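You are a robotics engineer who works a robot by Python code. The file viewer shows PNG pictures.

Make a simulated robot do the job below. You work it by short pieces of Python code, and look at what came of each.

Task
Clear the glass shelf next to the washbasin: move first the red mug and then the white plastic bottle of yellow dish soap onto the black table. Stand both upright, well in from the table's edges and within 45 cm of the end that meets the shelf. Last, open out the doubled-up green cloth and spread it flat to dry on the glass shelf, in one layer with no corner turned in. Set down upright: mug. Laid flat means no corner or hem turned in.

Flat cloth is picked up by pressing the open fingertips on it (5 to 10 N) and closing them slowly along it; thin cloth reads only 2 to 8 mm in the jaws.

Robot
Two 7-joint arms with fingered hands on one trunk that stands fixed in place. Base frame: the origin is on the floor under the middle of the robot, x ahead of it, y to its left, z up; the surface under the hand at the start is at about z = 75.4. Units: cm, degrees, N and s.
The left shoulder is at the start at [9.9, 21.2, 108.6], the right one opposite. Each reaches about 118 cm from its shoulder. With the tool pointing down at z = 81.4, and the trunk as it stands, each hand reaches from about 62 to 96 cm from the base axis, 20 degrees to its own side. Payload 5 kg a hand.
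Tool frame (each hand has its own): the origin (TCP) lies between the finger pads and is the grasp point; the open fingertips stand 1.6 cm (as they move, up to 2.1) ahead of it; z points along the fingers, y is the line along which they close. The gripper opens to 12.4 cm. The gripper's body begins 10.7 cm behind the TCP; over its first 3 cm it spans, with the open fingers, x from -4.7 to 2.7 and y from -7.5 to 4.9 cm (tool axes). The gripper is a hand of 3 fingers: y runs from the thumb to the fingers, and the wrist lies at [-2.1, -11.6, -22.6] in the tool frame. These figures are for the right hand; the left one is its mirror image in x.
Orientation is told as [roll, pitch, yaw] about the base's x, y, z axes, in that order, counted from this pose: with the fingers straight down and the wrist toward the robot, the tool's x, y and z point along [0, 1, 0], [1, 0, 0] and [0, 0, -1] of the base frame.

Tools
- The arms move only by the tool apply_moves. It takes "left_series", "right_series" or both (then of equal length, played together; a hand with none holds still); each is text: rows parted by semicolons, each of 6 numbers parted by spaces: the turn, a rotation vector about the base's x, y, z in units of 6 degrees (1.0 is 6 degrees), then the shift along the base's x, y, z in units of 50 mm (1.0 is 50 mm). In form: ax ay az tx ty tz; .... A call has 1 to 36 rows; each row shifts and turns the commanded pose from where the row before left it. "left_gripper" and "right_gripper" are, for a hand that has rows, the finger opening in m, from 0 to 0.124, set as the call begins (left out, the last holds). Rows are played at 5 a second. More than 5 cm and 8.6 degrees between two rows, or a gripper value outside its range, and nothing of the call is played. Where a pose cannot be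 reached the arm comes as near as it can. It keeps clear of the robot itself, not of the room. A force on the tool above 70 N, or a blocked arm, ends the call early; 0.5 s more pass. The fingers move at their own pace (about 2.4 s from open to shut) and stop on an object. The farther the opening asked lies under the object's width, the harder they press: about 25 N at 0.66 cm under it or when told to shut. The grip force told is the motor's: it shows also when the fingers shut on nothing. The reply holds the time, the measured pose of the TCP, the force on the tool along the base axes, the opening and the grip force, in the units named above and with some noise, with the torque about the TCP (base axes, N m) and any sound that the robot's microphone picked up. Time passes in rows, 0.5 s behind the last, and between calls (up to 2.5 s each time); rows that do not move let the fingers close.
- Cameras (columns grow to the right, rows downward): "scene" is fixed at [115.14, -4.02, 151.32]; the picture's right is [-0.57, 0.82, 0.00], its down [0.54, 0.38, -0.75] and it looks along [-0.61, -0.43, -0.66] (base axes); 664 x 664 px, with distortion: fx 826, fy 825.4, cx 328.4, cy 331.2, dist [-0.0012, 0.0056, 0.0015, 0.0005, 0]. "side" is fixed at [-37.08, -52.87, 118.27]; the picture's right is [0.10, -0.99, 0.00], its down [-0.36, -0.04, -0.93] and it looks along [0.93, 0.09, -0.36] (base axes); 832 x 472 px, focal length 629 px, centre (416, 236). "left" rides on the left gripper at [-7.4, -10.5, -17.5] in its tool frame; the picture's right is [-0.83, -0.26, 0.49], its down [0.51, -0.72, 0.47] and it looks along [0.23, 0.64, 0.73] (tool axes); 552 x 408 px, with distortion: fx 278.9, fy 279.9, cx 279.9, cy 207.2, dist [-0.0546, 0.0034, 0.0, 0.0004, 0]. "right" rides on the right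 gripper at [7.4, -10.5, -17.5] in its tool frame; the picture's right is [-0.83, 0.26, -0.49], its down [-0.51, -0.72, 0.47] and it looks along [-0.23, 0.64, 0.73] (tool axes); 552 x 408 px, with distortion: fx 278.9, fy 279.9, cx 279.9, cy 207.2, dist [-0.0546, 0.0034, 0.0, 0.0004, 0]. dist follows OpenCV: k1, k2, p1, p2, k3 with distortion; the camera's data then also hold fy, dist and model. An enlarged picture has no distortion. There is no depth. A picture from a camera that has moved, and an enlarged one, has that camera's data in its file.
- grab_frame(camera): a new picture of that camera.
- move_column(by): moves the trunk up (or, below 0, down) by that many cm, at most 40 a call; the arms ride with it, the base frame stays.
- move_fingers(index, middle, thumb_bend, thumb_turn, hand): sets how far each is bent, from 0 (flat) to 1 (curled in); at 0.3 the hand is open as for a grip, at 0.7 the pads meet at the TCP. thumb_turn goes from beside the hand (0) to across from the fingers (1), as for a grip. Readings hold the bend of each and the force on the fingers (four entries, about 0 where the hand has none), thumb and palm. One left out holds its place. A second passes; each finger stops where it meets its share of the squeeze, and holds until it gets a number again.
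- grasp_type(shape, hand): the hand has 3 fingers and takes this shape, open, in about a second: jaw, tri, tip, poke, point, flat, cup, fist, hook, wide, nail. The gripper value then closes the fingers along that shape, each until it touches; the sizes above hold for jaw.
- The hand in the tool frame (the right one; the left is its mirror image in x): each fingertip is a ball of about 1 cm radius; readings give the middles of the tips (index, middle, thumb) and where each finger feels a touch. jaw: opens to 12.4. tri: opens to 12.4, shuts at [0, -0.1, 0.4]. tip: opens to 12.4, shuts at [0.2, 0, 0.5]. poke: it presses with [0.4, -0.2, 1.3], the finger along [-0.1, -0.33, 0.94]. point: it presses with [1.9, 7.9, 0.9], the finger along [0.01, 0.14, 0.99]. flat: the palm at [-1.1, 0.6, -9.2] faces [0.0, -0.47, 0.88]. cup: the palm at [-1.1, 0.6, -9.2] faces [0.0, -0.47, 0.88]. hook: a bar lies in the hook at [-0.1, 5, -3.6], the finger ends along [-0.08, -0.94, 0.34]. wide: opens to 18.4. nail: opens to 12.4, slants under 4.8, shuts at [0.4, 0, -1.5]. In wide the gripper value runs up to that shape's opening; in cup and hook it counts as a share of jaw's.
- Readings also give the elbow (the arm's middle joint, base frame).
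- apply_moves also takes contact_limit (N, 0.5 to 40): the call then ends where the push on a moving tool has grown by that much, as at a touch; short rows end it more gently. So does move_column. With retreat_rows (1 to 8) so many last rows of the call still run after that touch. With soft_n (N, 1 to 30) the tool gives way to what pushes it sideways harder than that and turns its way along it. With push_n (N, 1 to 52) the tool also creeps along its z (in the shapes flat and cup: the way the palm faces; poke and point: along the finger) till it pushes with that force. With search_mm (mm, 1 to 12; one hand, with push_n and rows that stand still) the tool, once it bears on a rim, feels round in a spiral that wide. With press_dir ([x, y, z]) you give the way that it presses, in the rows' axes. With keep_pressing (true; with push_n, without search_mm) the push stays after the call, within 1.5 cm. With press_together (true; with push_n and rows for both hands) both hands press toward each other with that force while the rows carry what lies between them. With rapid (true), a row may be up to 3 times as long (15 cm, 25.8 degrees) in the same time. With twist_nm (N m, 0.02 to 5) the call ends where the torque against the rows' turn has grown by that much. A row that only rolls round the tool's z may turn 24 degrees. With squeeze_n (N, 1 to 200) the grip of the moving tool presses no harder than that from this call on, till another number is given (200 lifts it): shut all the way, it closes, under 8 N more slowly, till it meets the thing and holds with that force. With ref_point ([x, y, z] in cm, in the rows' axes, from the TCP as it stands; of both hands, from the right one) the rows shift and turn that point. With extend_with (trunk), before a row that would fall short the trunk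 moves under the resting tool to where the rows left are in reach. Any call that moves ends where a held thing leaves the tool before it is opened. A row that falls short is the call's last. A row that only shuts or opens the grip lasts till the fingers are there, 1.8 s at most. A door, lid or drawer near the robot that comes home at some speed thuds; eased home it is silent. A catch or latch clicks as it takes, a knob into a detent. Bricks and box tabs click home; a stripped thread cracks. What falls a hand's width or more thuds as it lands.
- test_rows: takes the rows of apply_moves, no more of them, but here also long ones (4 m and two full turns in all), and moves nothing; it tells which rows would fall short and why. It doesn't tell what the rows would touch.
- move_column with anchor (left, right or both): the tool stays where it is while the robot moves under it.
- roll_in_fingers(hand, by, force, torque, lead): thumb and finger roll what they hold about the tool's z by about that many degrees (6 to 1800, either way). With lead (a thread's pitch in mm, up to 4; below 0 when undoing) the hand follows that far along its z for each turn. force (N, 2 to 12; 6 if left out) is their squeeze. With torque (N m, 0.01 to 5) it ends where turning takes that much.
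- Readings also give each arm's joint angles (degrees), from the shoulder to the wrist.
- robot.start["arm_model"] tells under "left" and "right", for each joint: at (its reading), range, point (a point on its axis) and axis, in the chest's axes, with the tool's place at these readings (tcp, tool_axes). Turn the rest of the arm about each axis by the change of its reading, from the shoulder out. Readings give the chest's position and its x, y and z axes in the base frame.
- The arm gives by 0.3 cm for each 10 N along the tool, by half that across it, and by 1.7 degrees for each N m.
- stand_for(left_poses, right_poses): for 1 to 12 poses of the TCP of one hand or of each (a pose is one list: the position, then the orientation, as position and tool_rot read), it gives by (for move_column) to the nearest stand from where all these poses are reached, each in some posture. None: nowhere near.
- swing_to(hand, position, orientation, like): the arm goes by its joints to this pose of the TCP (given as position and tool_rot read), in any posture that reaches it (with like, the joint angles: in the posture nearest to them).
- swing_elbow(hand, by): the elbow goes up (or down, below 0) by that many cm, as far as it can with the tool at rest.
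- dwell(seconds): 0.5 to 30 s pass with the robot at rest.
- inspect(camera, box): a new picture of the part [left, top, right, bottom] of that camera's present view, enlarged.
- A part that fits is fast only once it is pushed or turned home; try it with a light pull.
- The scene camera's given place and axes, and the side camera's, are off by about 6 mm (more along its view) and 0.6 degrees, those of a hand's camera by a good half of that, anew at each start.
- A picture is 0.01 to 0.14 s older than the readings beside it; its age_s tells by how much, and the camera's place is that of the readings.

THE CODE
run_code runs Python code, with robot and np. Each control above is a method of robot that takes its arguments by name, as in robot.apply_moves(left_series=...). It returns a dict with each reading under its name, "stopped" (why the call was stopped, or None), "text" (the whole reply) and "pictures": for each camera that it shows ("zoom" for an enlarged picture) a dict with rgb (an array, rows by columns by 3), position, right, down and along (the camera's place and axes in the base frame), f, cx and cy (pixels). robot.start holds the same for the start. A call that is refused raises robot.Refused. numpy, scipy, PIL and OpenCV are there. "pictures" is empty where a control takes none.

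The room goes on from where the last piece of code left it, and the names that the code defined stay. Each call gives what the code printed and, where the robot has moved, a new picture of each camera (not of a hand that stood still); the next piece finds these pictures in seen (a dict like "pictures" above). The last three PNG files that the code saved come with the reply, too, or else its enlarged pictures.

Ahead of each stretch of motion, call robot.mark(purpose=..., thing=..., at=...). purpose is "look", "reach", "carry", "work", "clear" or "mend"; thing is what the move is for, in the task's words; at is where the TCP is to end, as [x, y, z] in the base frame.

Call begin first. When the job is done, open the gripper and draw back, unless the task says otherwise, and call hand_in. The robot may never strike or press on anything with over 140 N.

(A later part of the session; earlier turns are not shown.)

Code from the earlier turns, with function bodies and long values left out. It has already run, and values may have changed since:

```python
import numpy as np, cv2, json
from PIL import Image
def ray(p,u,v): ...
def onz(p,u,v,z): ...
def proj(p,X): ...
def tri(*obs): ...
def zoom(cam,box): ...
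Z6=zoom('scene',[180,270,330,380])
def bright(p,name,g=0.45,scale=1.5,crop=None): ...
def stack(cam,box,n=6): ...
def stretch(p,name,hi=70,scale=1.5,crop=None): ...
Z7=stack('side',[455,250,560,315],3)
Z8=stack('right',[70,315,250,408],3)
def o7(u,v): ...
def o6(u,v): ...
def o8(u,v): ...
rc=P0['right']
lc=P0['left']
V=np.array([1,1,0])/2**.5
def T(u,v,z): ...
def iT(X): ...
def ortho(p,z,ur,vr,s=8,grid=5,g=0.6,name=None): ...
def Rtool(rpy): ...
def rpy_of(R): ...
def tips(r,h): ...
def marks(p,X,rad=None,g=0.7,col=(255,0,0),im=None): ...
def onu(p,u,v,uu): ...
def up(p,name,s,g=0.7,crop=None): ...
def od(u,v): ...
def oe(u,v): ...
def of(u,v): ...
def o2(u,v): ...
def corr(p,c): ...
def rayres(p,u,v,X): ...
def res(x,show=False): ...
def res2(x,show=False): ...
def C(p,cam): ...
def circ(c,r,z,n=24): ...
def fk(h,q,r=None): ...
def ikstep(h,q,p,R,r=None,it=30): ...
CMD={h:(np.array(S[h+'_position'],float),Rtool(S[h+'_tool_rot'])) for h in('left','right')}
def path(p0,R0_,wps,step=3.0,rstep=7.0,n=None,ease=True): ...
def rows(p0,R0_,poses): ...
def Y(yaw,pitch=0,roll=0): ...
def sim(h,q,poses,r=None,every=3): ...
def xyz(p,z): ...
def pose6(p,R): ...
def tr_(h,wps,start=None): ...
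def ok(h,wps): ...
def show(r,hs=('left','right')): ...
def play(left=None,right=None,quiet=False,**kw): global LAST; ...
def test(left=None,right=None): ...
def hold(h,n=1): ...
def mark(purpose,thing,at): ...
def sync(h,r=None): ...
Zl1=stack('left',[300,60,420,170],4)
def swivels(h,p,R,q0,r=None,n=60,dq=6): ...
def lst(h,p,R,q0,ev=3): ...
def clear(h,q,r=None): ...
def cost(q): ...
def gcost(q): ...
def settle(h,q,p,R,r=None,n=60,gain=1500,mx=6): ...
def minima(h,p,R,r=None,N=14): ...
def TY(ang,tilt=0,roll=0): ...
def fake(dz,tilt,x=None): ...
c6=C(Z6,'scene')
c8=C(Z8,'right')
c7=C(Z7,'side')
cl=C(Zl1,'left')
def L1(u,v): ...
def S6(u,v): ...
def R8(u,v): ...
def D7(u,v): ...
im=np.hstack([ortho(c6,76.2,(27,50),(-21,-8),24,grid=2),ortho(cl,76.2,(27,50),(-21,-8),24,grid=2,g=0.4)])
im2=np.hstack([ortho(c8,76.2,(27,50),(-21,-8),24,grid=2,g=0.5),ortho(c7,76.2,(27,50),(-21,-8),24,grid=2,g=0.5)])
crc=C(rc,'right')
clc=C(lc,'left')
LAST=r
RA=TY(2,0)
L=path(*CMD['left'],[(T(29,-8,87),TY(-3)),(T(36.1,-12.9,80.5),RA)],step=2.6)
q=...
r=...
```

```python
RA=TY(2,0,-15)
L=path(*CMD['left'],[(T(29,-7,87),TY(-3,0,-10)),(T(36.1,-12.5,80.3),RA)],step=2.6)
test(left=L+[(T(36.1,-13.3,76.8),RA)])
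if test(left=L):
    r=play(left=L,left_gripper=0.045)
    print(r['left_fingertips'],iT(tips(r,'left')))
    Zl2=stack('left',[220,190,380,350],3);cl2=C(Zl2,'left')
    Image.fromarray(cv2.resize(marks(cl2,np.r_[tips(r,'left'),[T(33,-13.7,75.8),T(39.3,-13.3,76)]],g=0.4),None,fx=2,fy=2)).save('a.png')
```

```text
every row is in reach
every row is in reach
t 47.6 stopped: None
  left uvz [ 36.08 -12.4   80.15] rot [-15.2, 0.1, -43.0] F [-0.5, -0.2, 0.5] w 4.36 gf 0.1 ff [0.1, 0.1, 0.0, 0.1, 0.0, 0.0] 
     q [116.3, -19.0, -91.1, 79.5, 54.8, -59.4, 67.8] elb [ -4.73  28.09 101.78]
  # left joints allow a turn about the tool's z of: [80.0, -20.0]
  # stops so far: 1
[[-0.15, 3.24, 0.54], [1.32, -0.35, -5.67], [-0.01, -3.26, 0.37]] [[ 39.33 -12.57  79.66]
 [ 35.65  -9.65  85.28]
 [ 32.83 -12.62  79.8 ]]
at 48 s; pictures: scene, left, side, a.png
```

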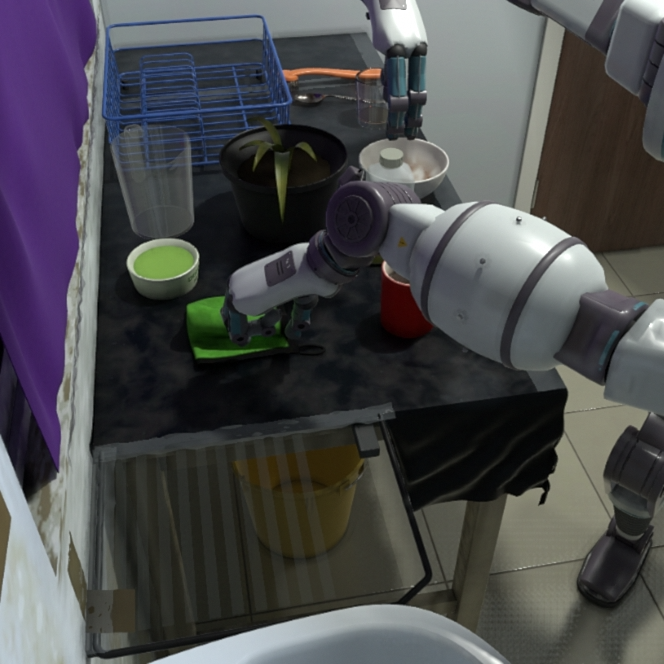

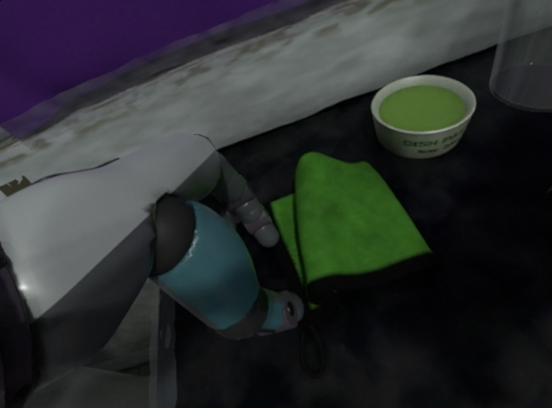

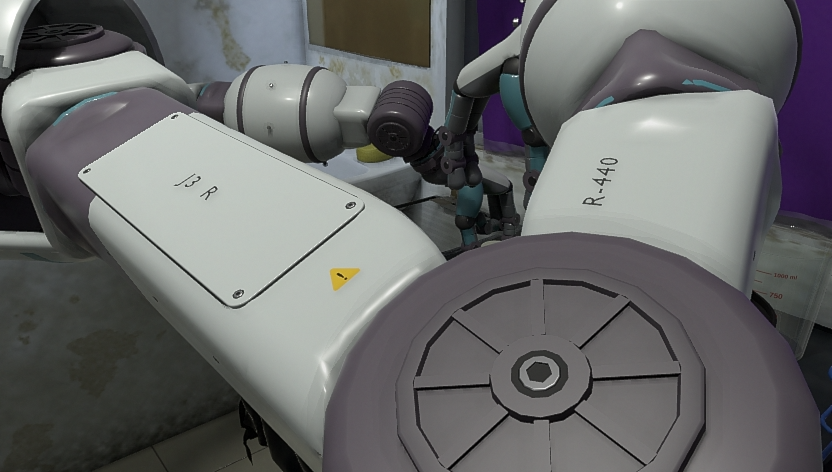

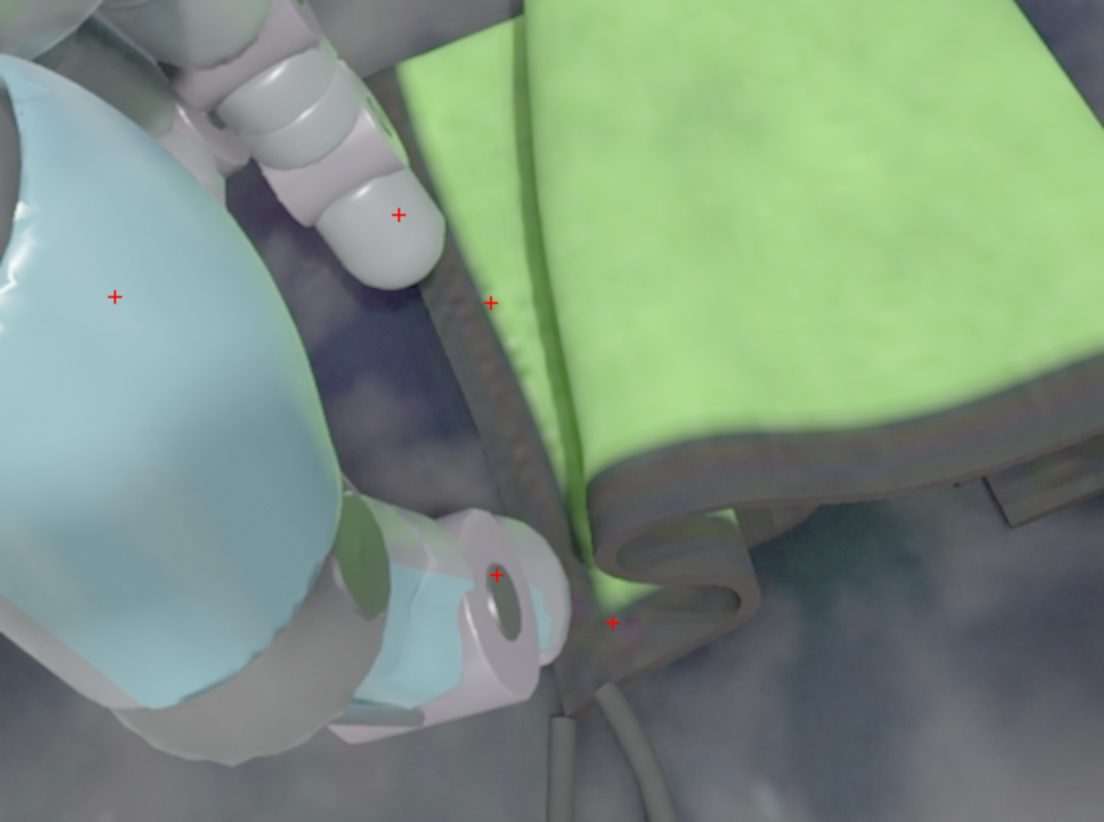

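```python
pA=T(36.2,-13.65,77.7)
L=path(*CMD['left'],[(pA,RA)],step=1.0)
r=play(left=L)
mark('work','green cloth',T(36.2,-13.65,77.2))
r=play(left=hold('left',6),push_n=6,press_dir=[0,0,-1])
print(iT(tips(r,'left')),r.get('left_touch'),r.get('left_mean force'))
Zl3=stack('left',[220,170,380,330],2);up(Zl3,'a.png',2,0.4)
```

```text
t 48.8 stopped: None
  left uvz [ 36.15 -13.63  77.54] rot [-15.4, 0.0, -43.0] F [0.4, 0.2, 1.4] w 4.36 gf 0.0 ff [0.0, 0.0, 0.0, 0.0, 0.0, 0.0] 
     q [114.7, -20.1, -93.1, 78.1, 53.0, -57.9, 68.8] elb [ -4.74  27.34 100.58]
  # left joints allow a turn about the tool's z of: [70.0, -10.0]
  # stops so far: 1
t 50.3 stopped: None
  left uvz [ 36.28 -13.61  77.05] rot [-15.4, -0.3, -43.1] F [0.0, 0.1, 4.9] w 4.83 gf 3.0 ff [0.0, 0.1, 0.1, 0.0, 0.0, 0.0] 
     q [114.3, -20.1, -93.3, 78.1, 52.4, -57.4, 68.9] elb [ -4.46  27.4  100.17]
  # left joints allow a turn about the tool's z of: [70.0, -10.0]
  # stops so far: 1
[[ 39.61 -13.74  76.73]
 [ 35.81 -10.85  82.16]
 [ 32.97 -13.8   76.74]] None [-0.18, -0.01, 3.19]
at 50 s; pictures: scene, left, side, a.png
```

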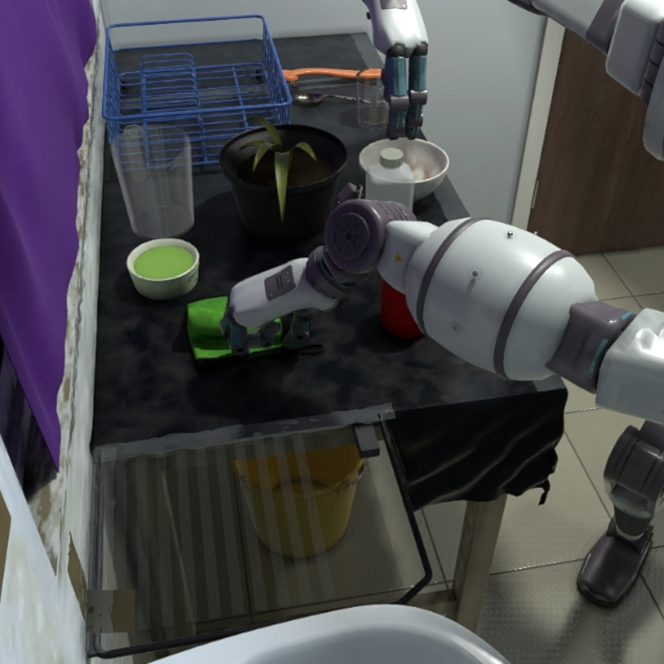

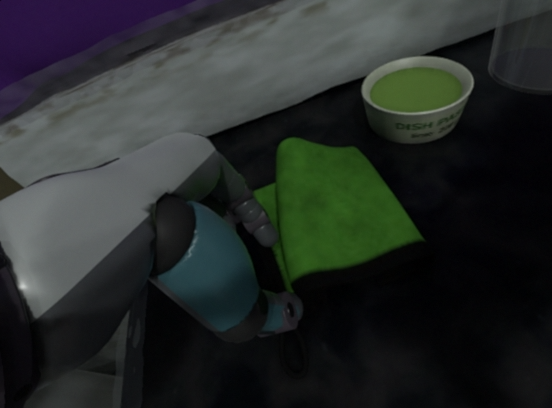

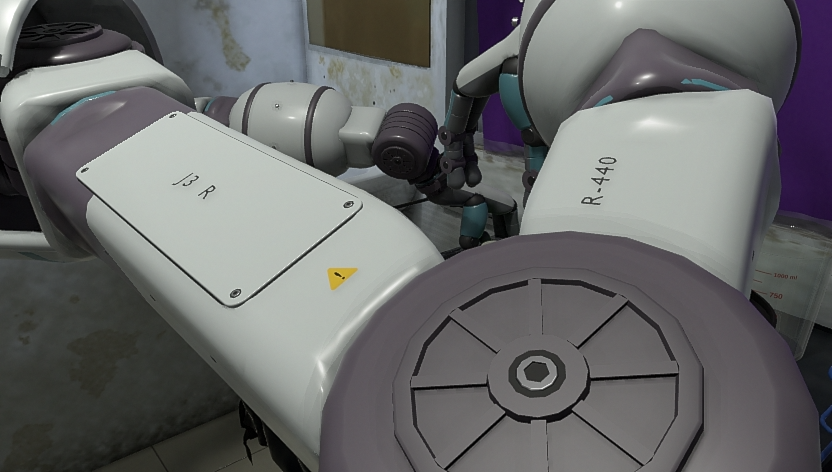

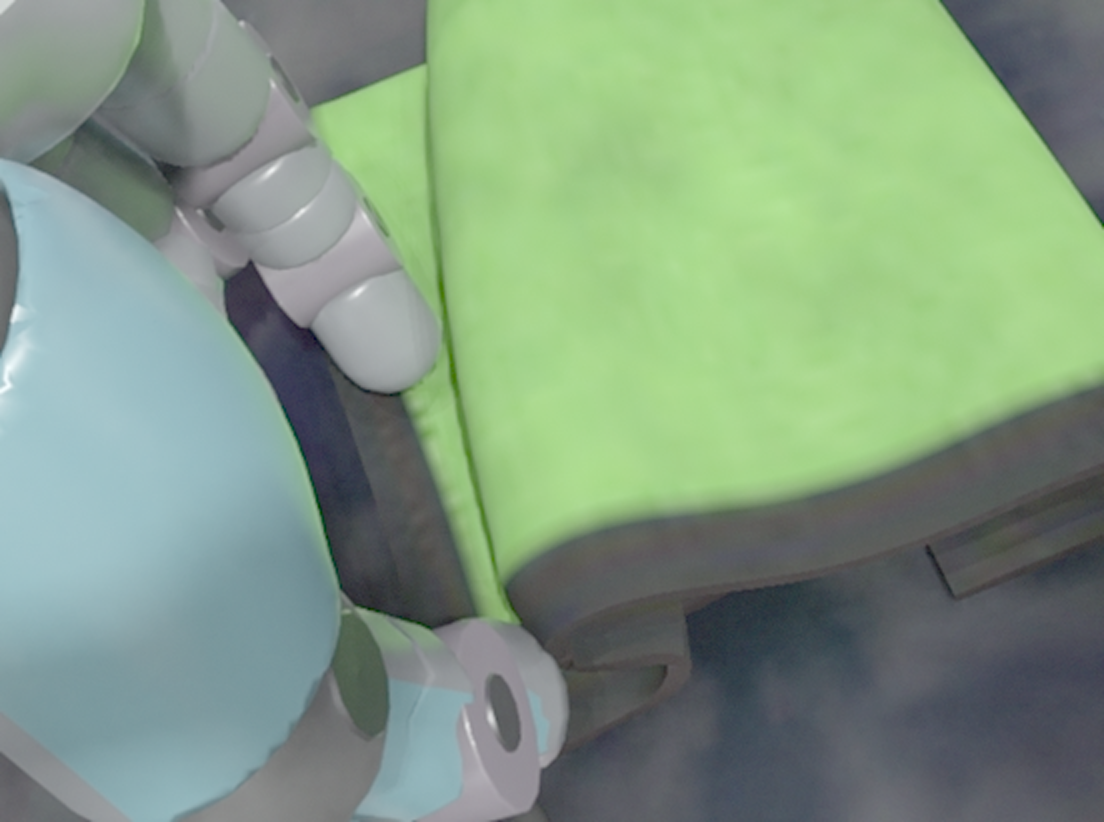

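```python
p,R=CMD['left']
L=[(p+V*d,R) for d in (0.4,0.9,1.4,1.9,2.3,2.6,2.8)]+[(p+V*2.8,R)]*5
r=play(left=L,left_gripper=0.0,squeeze_n=7.5,push_n=6,press_dir=[0,0,-1])
print(iT(tips(r,'left')),r.get('left_touch'),r.get('left_mean force'))
Zl3=stack('left',[220,170,380,330],2);up(Zl3,'a.png',2,0.4)
Zs3=zoom('scene',[170,280,340,400]);up(Zs3,'b.png',1.5,0.5)
```

```text
t 52.9 stopped: None
  left uvz [ 36.27 -10.9   77.06] rot [-15.4, -0.4, -43.1] F [-0.4, -0.6, 7.1] w 1.23 gf 7.6 ff [0.0, 0.1, 0.0, 0.1, 0.1, 0.0] 
     q [114.1, -17.5, -92.8, 79.1, 53.1, -56.9, 67.2] elb [-5.49 29.32 99.84]
  # left joints allow a turn about the tool's z of: [80.0, -20.0]
  # stops so far: 1
[[ 37.3  -11.22  76.79]
 [ 35.86  -7.86  83.56]
 [ 34.97 -11.09  76.87]] None [-0.01, -0.97, 6.12]
at 53 s; pictures: scene, left, side, a.png, b.png
```

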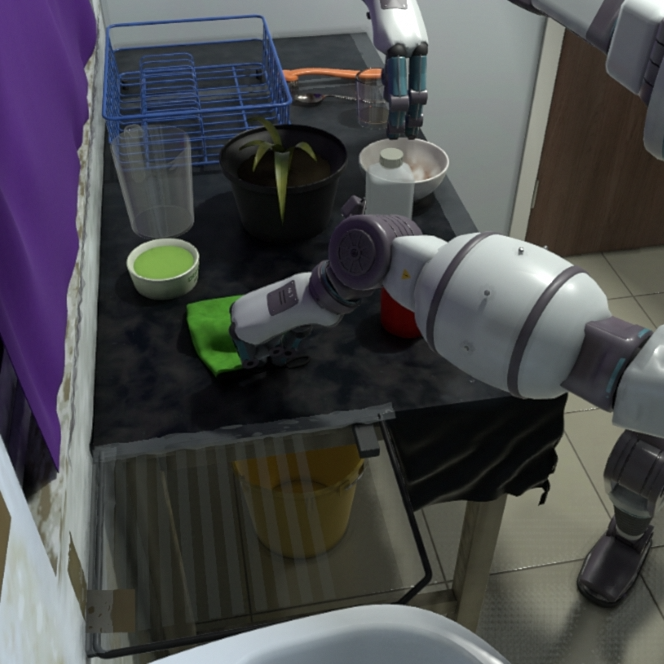

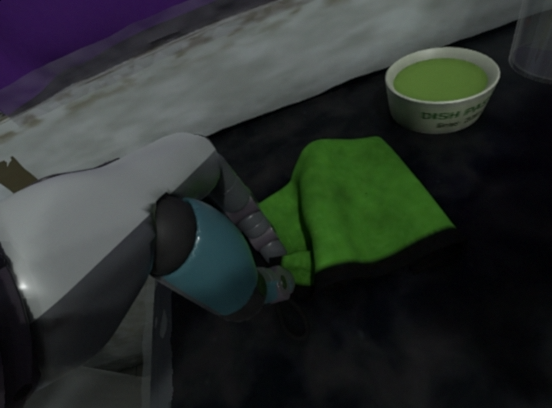

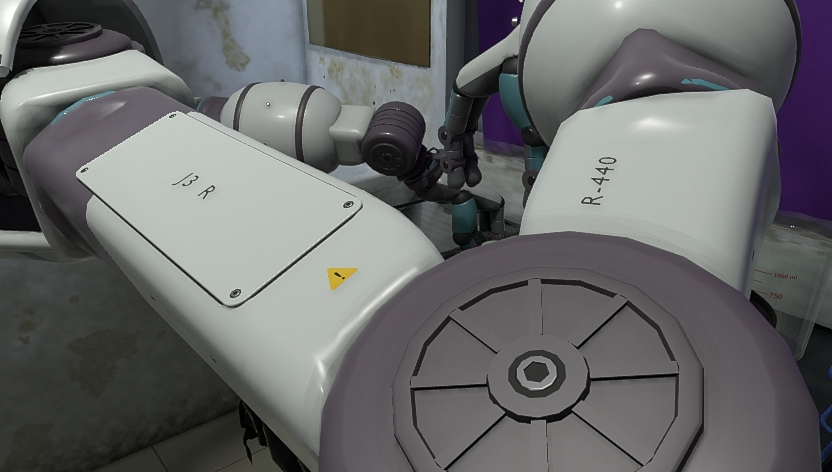

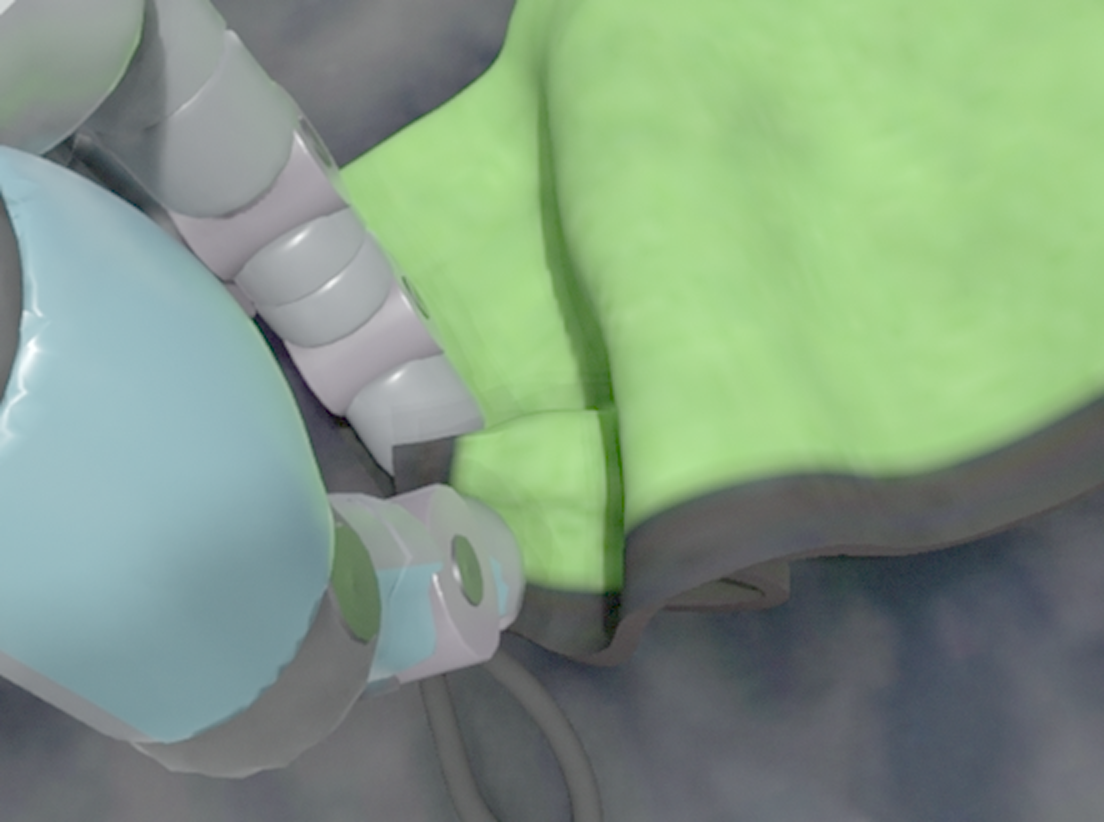

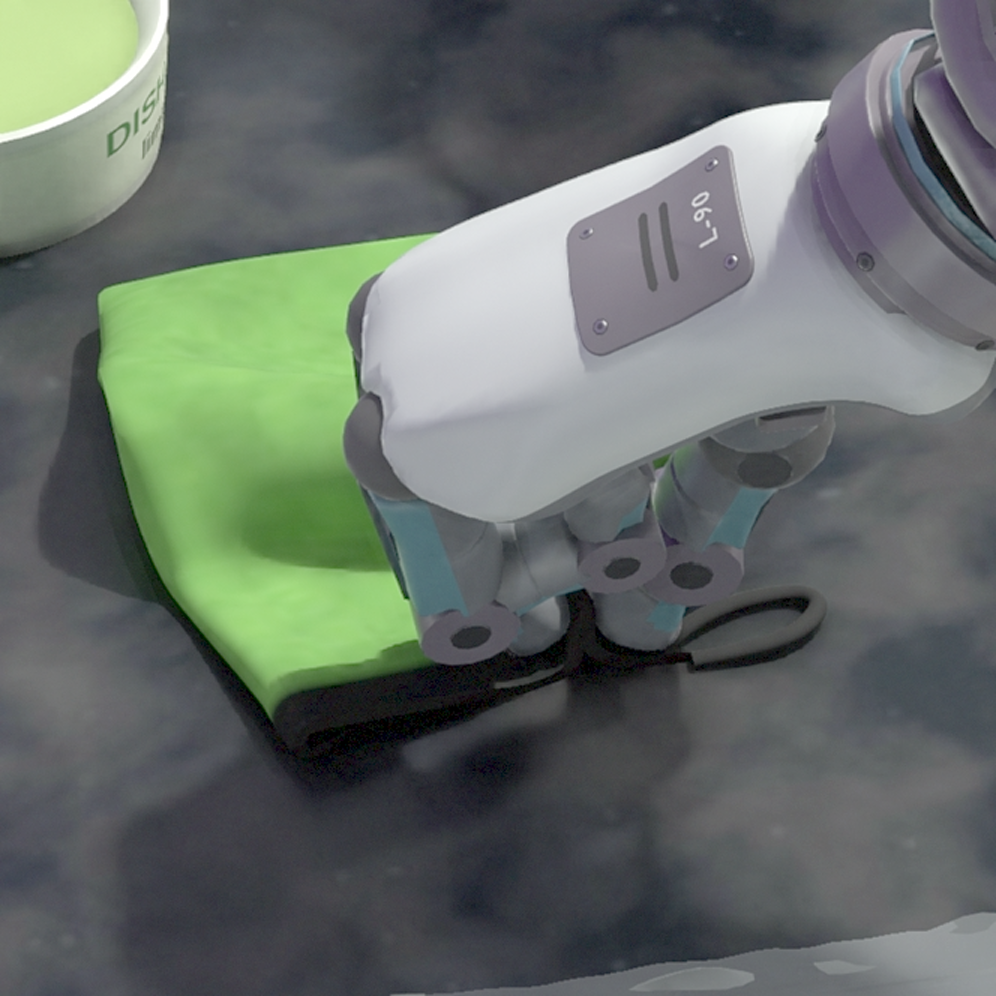

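```python
p,R=CMD['left']
L=[(p,R)]+path(p,R,[(T(36.5,-9.5,82),RA),(T(39,3,91),TY(0,0,-15)),(T(41,17,94),TY(0,0,-15))],step=2.0)
if test(left=L):
    mark('carry','green cloth',L[-1][0])
    r=play(left=L,left_gripper=0.0,squeeze_n=15)
    print(iT(tips(r,'left')))
```

```text
every row is in reach
t 58.1 stopped: None
  left uvz [40.98 17.08 93.68] rot [-14.6, 0.5, -44.7] F [0.0, -0.2, -0.8] w 0.99 gf 14.7 ff [0.0, 0.0, 0.0, 0.1, 0.0, 0.0] 
     q [127.2, -2.2, -83.9, 69.2, 83.1, -57.6, 33.1] elb [-11.6   41.48 110.31]
  # left joints allow a turn about the tool's z of: [70.0, -80.0]
  # stops so far: 1
[[ 41.97  16.62  93.36]
 [ 40.76  20.05 100.23]
 [ 39.69  16.96  93.56]]
at 58 s; pictures: scene, left, side
```

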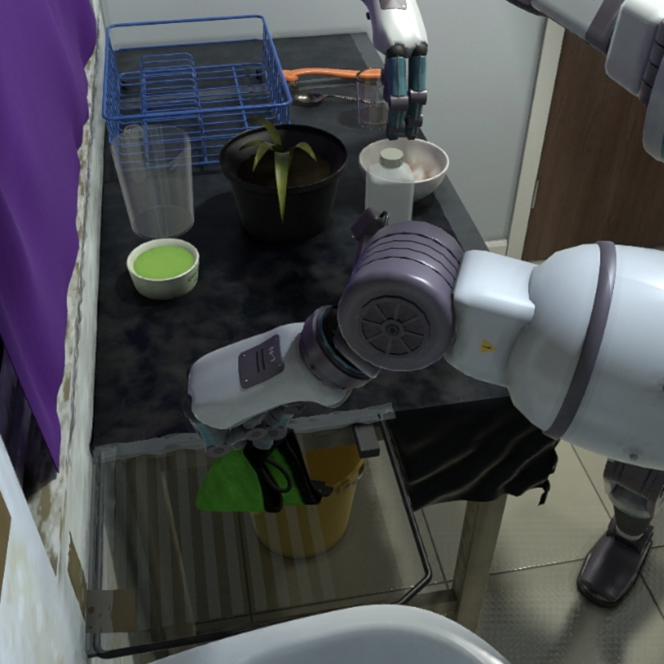

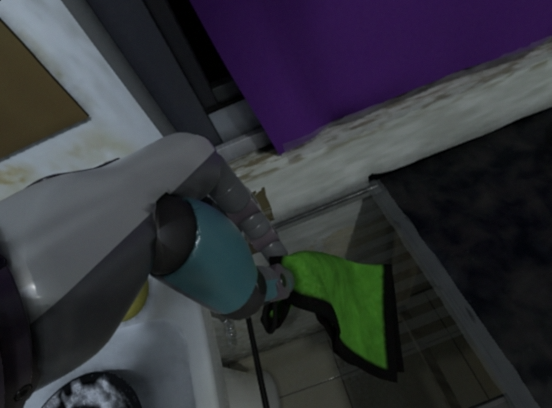

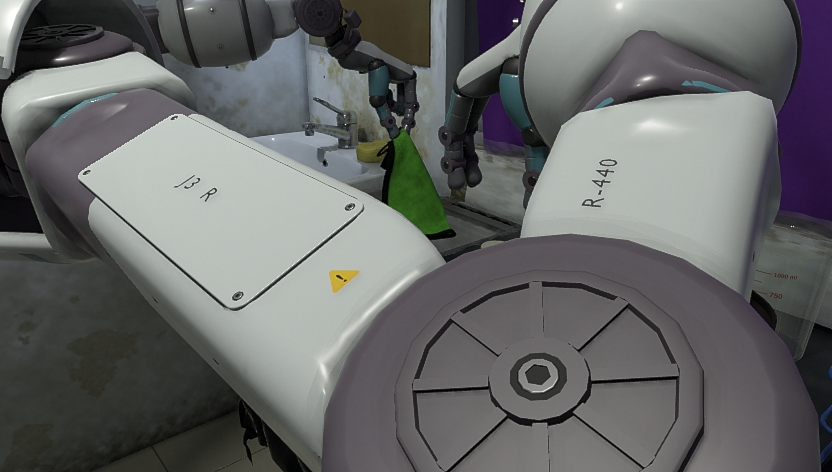

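```python
mark('work','green cloth',CMD['left'][0]+[0,0,26])
r=robot.move_column(by=26);LAST=r;show(r);sync('left');sync('right')
print(r['chest position'],r['chest axes'],r['trunk travel left (down, up)'])
```

```text
t 62.1 stopped: None
  left uvz [ 41.05  17.13 119.21] rot [-14.6, 0.6, -44.7] F [0.3, 0.9, -0.9] w 0.99 gf 15.1 ff [0.0, 0.0, 0.1, 0.1, 0.0, 0.0] 
     q [89.9, -12.6, -54.7, 52.3, 60.9, -71.7, 14.8] elb [-12.47  28.81 127.52]
  right uvz [ 15.1  -32.56 125.62] rot [0.1, 0.4, 42.1] F [0.6, -0.1, 0.3] w 8.49 gf 0.0 ff [0.1, 0.1, 0.0, 0.0, 0.1, 0.1] 
     q [-24.8, 54.1, 84.8, 127.6, 112.5, -107.1, -26.1] elb [ -5.9  -63.29 115.41]
  # stops so far: 1
[0.66, -0.06, 135.99] [[0.9754, 0.0001, -0.2206], [-0.0001, 1.0, 0.0003], [0.2206, -0.0002, 0.9754]] [-53.9, 2.4]
at 62 s; pictures: scene, right, left, side
```

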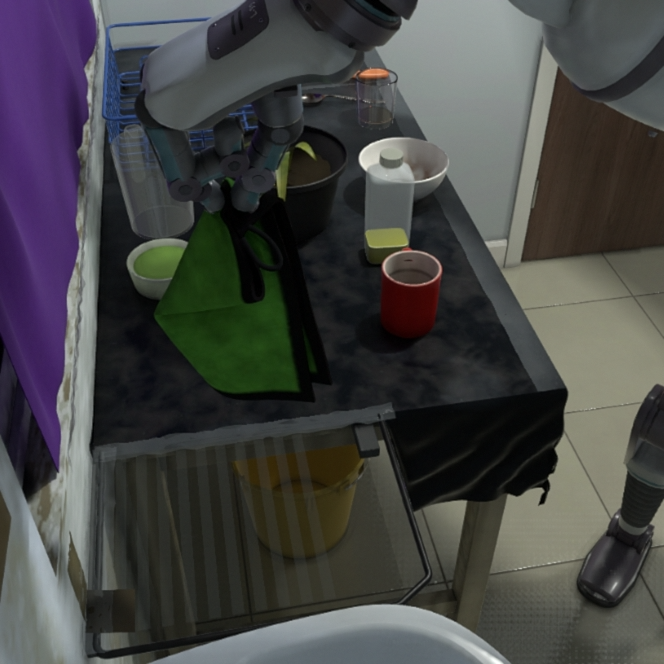

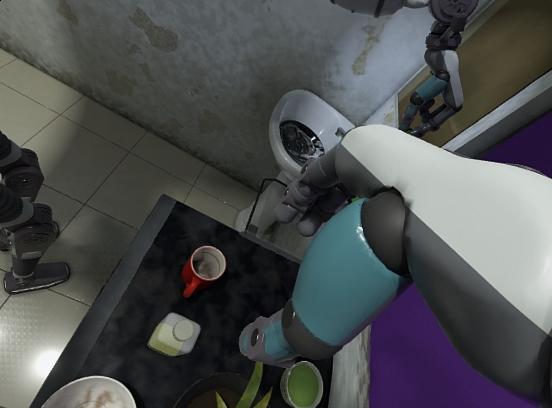

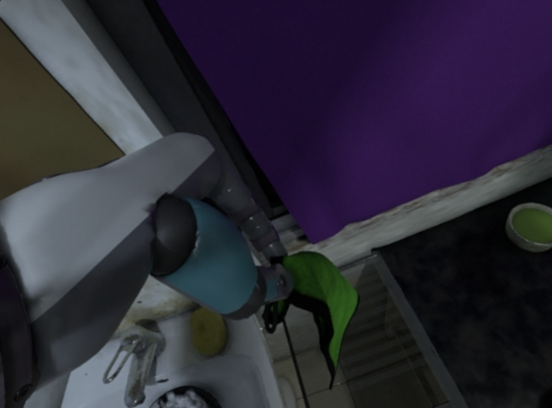

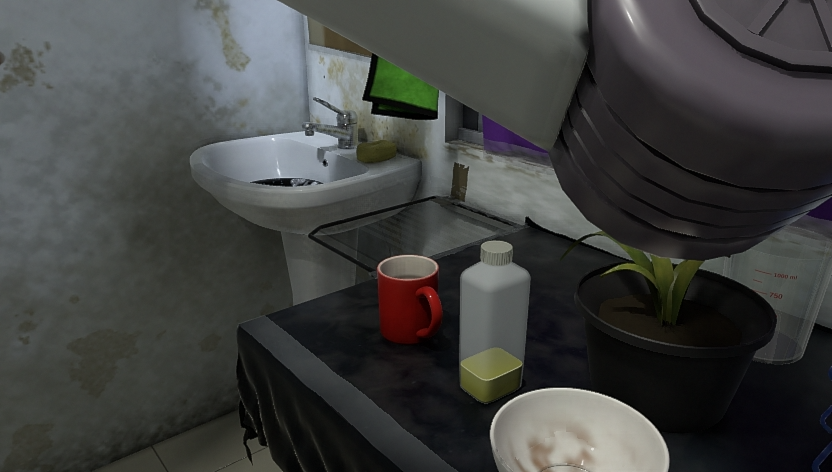

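```python
Zs4=stack('scene',[130,160,380,410],3);up(Zs4,'a.png',1.6,0.42)
Zl4=stack('left',[220,230,400,400],3);up(Zl4,'b.png',2,0.4)
Zd4=stack('side',[330,30,480,130],2);up(Zd4,'c.png',1.3,0.5)
```

```text
at 71 s; pictures: a.png, b.png, c.png
```

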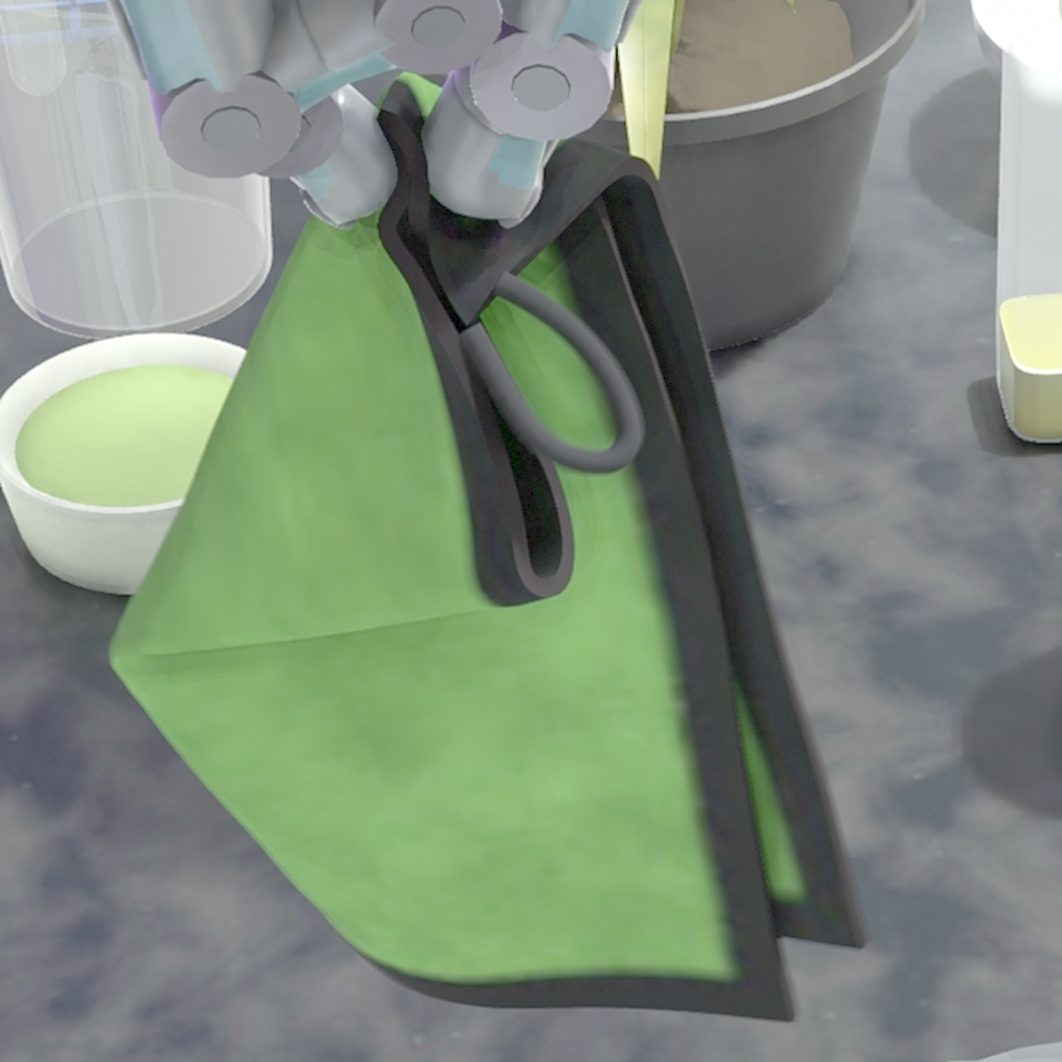

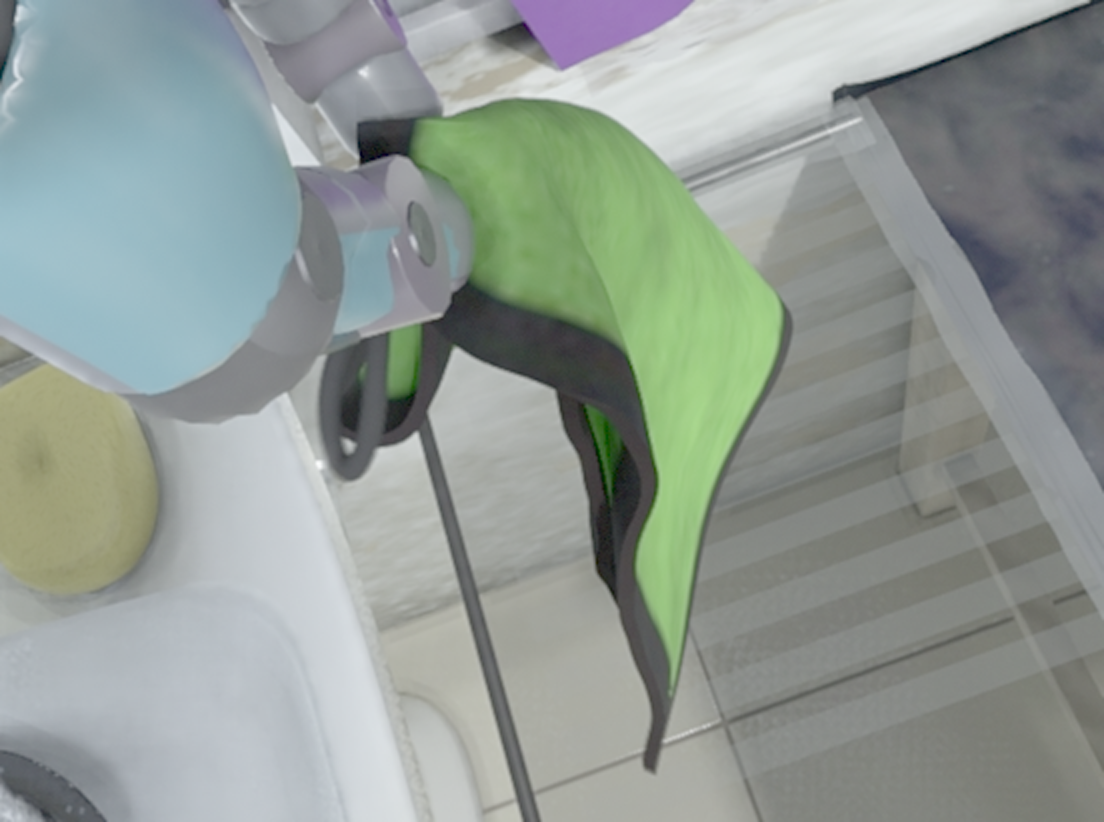

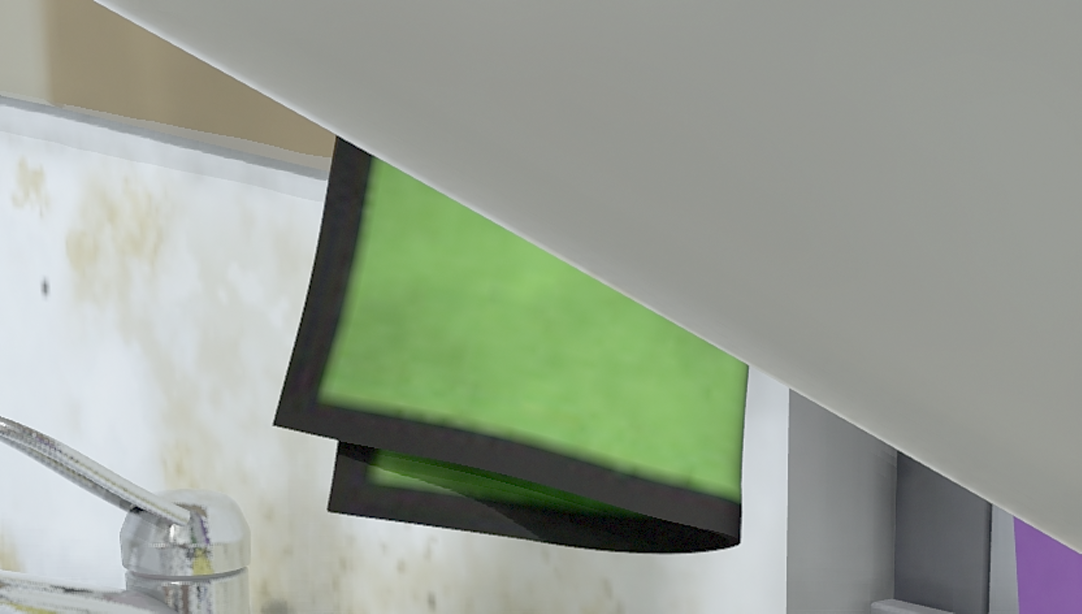

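```python
Zs5=stack('scene',[190,165,300,275],4);stretch(Zs5,'a.png',45,1.6)
Zl5=stack('left',[245,240,345,340],3);stretch(Zl5,'b.png',45,2)
stretch(Zs3,'c.png',45,3.5,crop=[170,340,480,520])
```

```text
at 71 s; pictures: a.png, b.png, c.png
```

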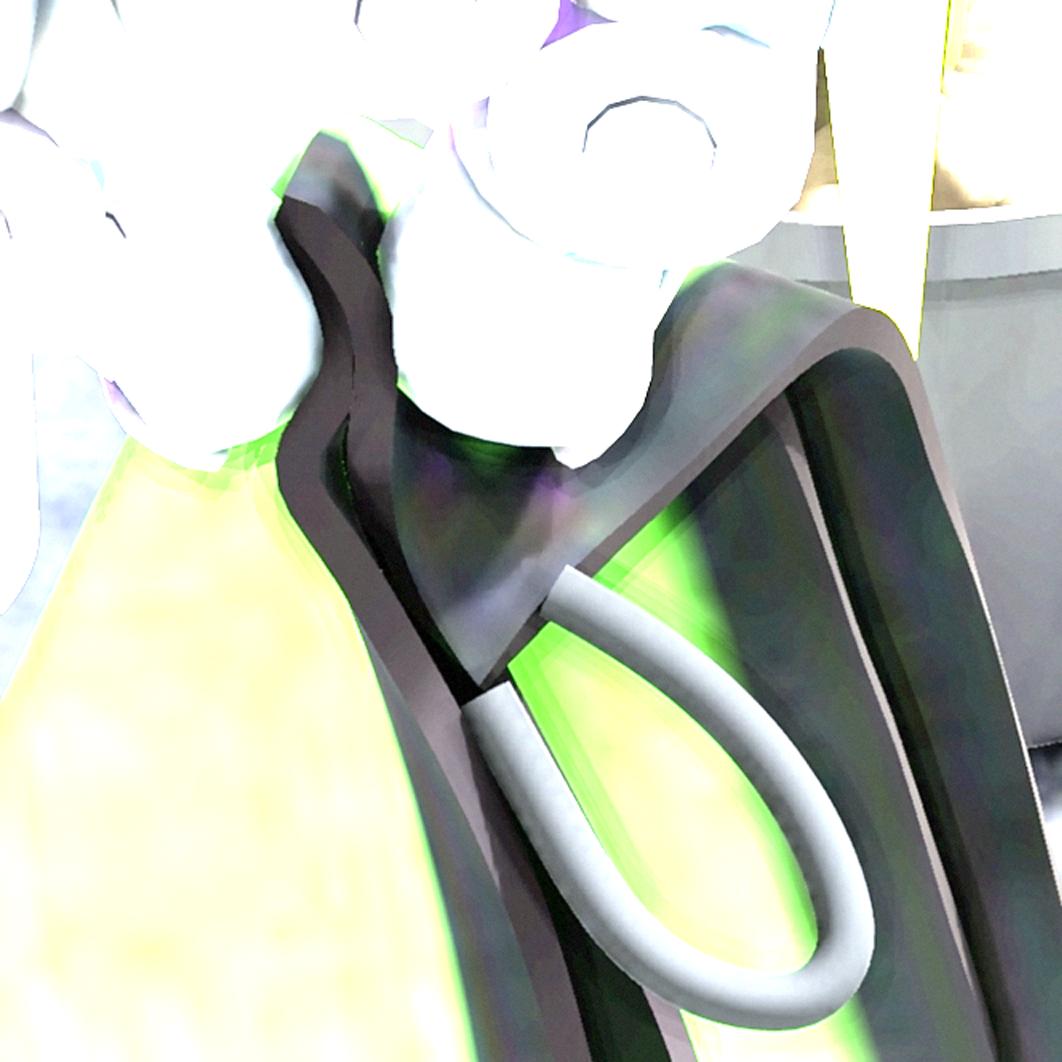

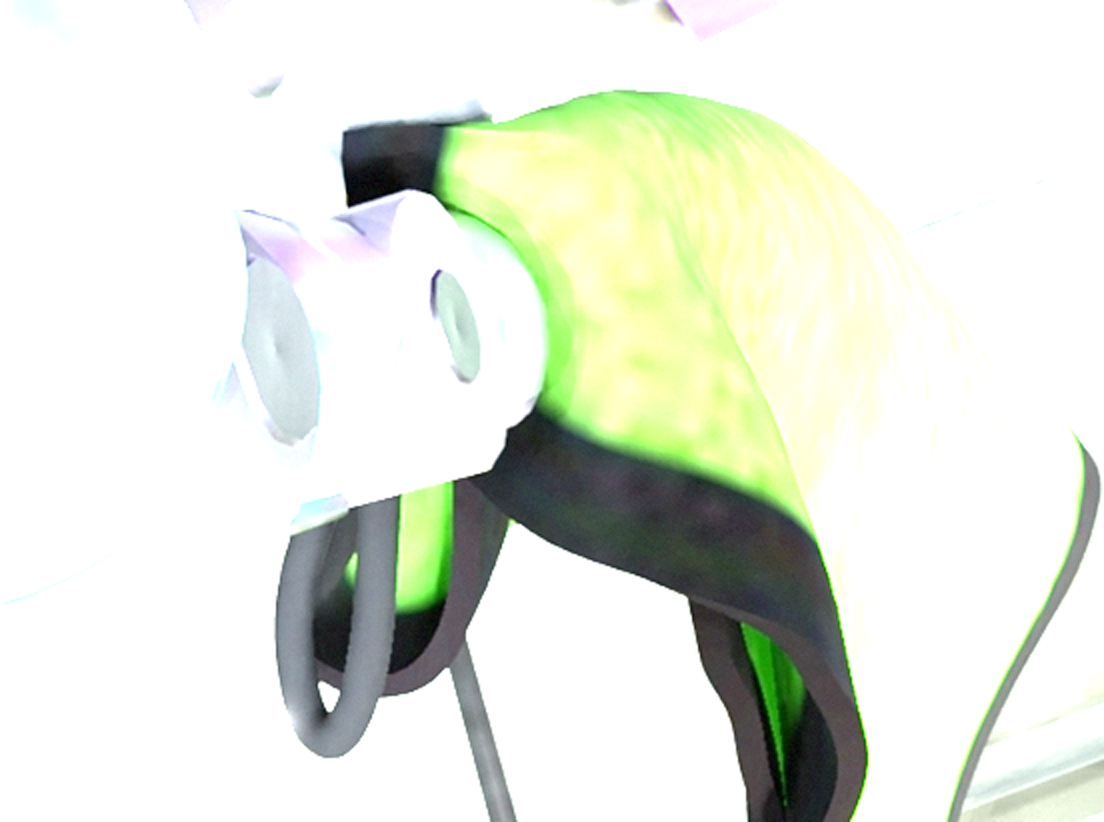

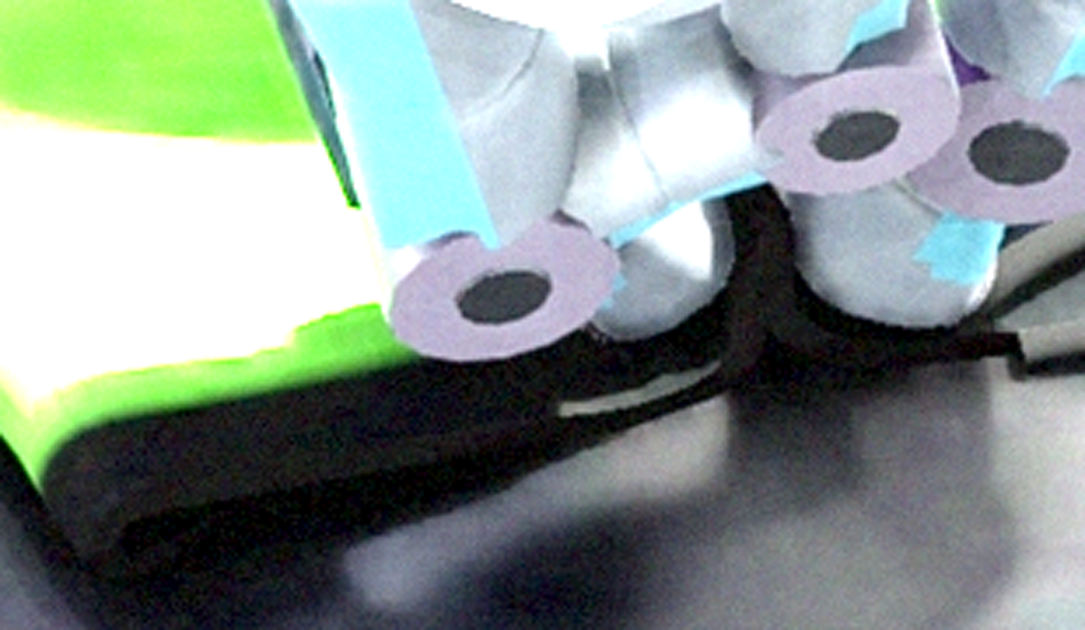

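```python
cs4=C(Zs4,'scene');cl4=C(Zl4,'left');cd4=C(Zd4,'side')
def S4(u,v): return (cs4,u/1.6,v/1.6)
def L4(u,v): return (cl4,u/2,v/2)
def D4(u,v): return (cd4,u/1.3,v/1.3)
PT={}
for n,o in dict(B=[S4(864,946),L4(650,770),D4(275,425)],D=[S4(793,1020),D4(329,511)],gB=[S4(803,897),L4(671,695),D4(320,402)],gD=[S4(738,976),D4(368,485)],foldbot=[L4(790,320),D4(741,540)],A=[S4(465,325),L4(440,335)],U=[S4(540,595),L4(385,440)]).items():
    X,e=tri(*o);PT[n]=X;print(n,iT(X),e)
# points along the outer hem: intersect scene rays with the left-camera hem curve
def curve_tri(pa,A,pb_,Bc):
    Bc=np.array(Bc,float);t=np.linspace(0,len(Bc)-1,200);Bi=np.stack([np.interp(t,range(len(Bc)),Bc[:,k]) for k in(0,1)],1)
    for a in A:
        rs=[tri(pa(*a),pb_(*b)) for b in Bi];i=int(np.argmin([x[1][0] for x in rs]));print(a,iT(rs[i][0]),rs[i][1],np.round(Bi[i]))
print('outer hem')
curve_tri(S4,[(640,175),(690,320),(740,520),(790,700),(830,830),(862,940)],L4,[(460,345),(560,390),(615,430),(640,480),(622,560),(628,620),(650,690),(650,770)])
print('side hem vs left')
curve_tri(D4,[(335,140),(318,260),(295,360),(275,425)],L4,[(615,430),(640,480),(622,560),(628,620),(650,690),(650,770)])
print('bottom hem')
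curve_tri(D4,[(340,441),(420,458),(520,483),(620,515),(735,540)],L4,[(655,770),(672,700),(692,620),(712,520),(745,430),(790,330)])
print('inner bottom hem')
curve_tri(S4,[(793,1020),(700,1014),(600,1008),(480,1008)],D4,[(329,511),(450,530),(560,545),(660,552),(735,545)])
```

```text
B [ 33.3   17.94 100.32] [0.05, 0.07, 0.05]
D [34.64 17.29 97.77] [0.03, 0.03]
gB [ 34.39  16.91 100.98] [0.04, 0.24, 0.21]
gD [35.63 16.6  98.53] [0.1, 0.1]
foldbot [43.41  9.54 96.9 ] [0.22, 0.22]
A [ 39.82  17.47 116.16] [0.52, 0.52]
U [ 39.38  19.84 112.1 ] [0.15, 0.15]
outer hem
(640, 175) [ 36.92  15.64 117.93] [0.0, 0.0] [569. 396.]
(690, 320) [ 36.08  15.28 114.5 ] [0.01, 0.01] [638. 490.]
(740, 520) [ 35.4   16.34 110.57] [0.01, 0.01] [625. 590.]
(790, 700) [ 34.57  16.83 106.34] [0.01, 0.01] [644. 671.]
(830, 830) [ 33.88  17.37 103.23] [0.01, 0.01] [650. 728.]
(862, 940) [ 33.33  17.93 100.56] [0.02, 0.02] [650. 770.]
side hem vs left
(335, 140) [ 34.76  16.68 108.16] [0.0, 0.0] [637. 649.]
(318, 260) [ 34.29  17.   104.91] [0.01, 0.01] [650. 696.]
(295, 360) [ 33.78  17.56 102.12] [0.01, 0.01] [650. 740.]
(275, 425) [ 33.34  17.98 100.28] [0.04, 0.04] [650. 770.]
bottom hem
(340, 441) [34.72 16.83 99.82] [0.01, 0.01] [673. 696.]
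(420, 458) [36.57 15.46 99.31] [0.0, 0.0] [696. 601.]
(520, 483) [38.9  13.77 98.56] [0.01, 0.01] [721. 496.]
(620, 515) [41.01 11.82 97.65] [0.01, 0.01] [755. 408.]
(735, 540) [43.19  9.64 96.9 ] [0.28, 0.28] [790. 330.]
inner bottom hem
(793, 1020) [34.66 17.25 97.75] [0.0, 0.0] [331. 511.]
(700, 1014) [36.51 16.33 97.34] [0.0, 0.0] [402. 522.]
(600, 1008) [38.56 15.33 96.89] [0.01, 0.01] [479. 534.]
(480, 1008) [41.08 14.37 96.39] [0.0, 0.0] [567. 545.]
at 71 s; pictures: none, as the robot has not moved
```

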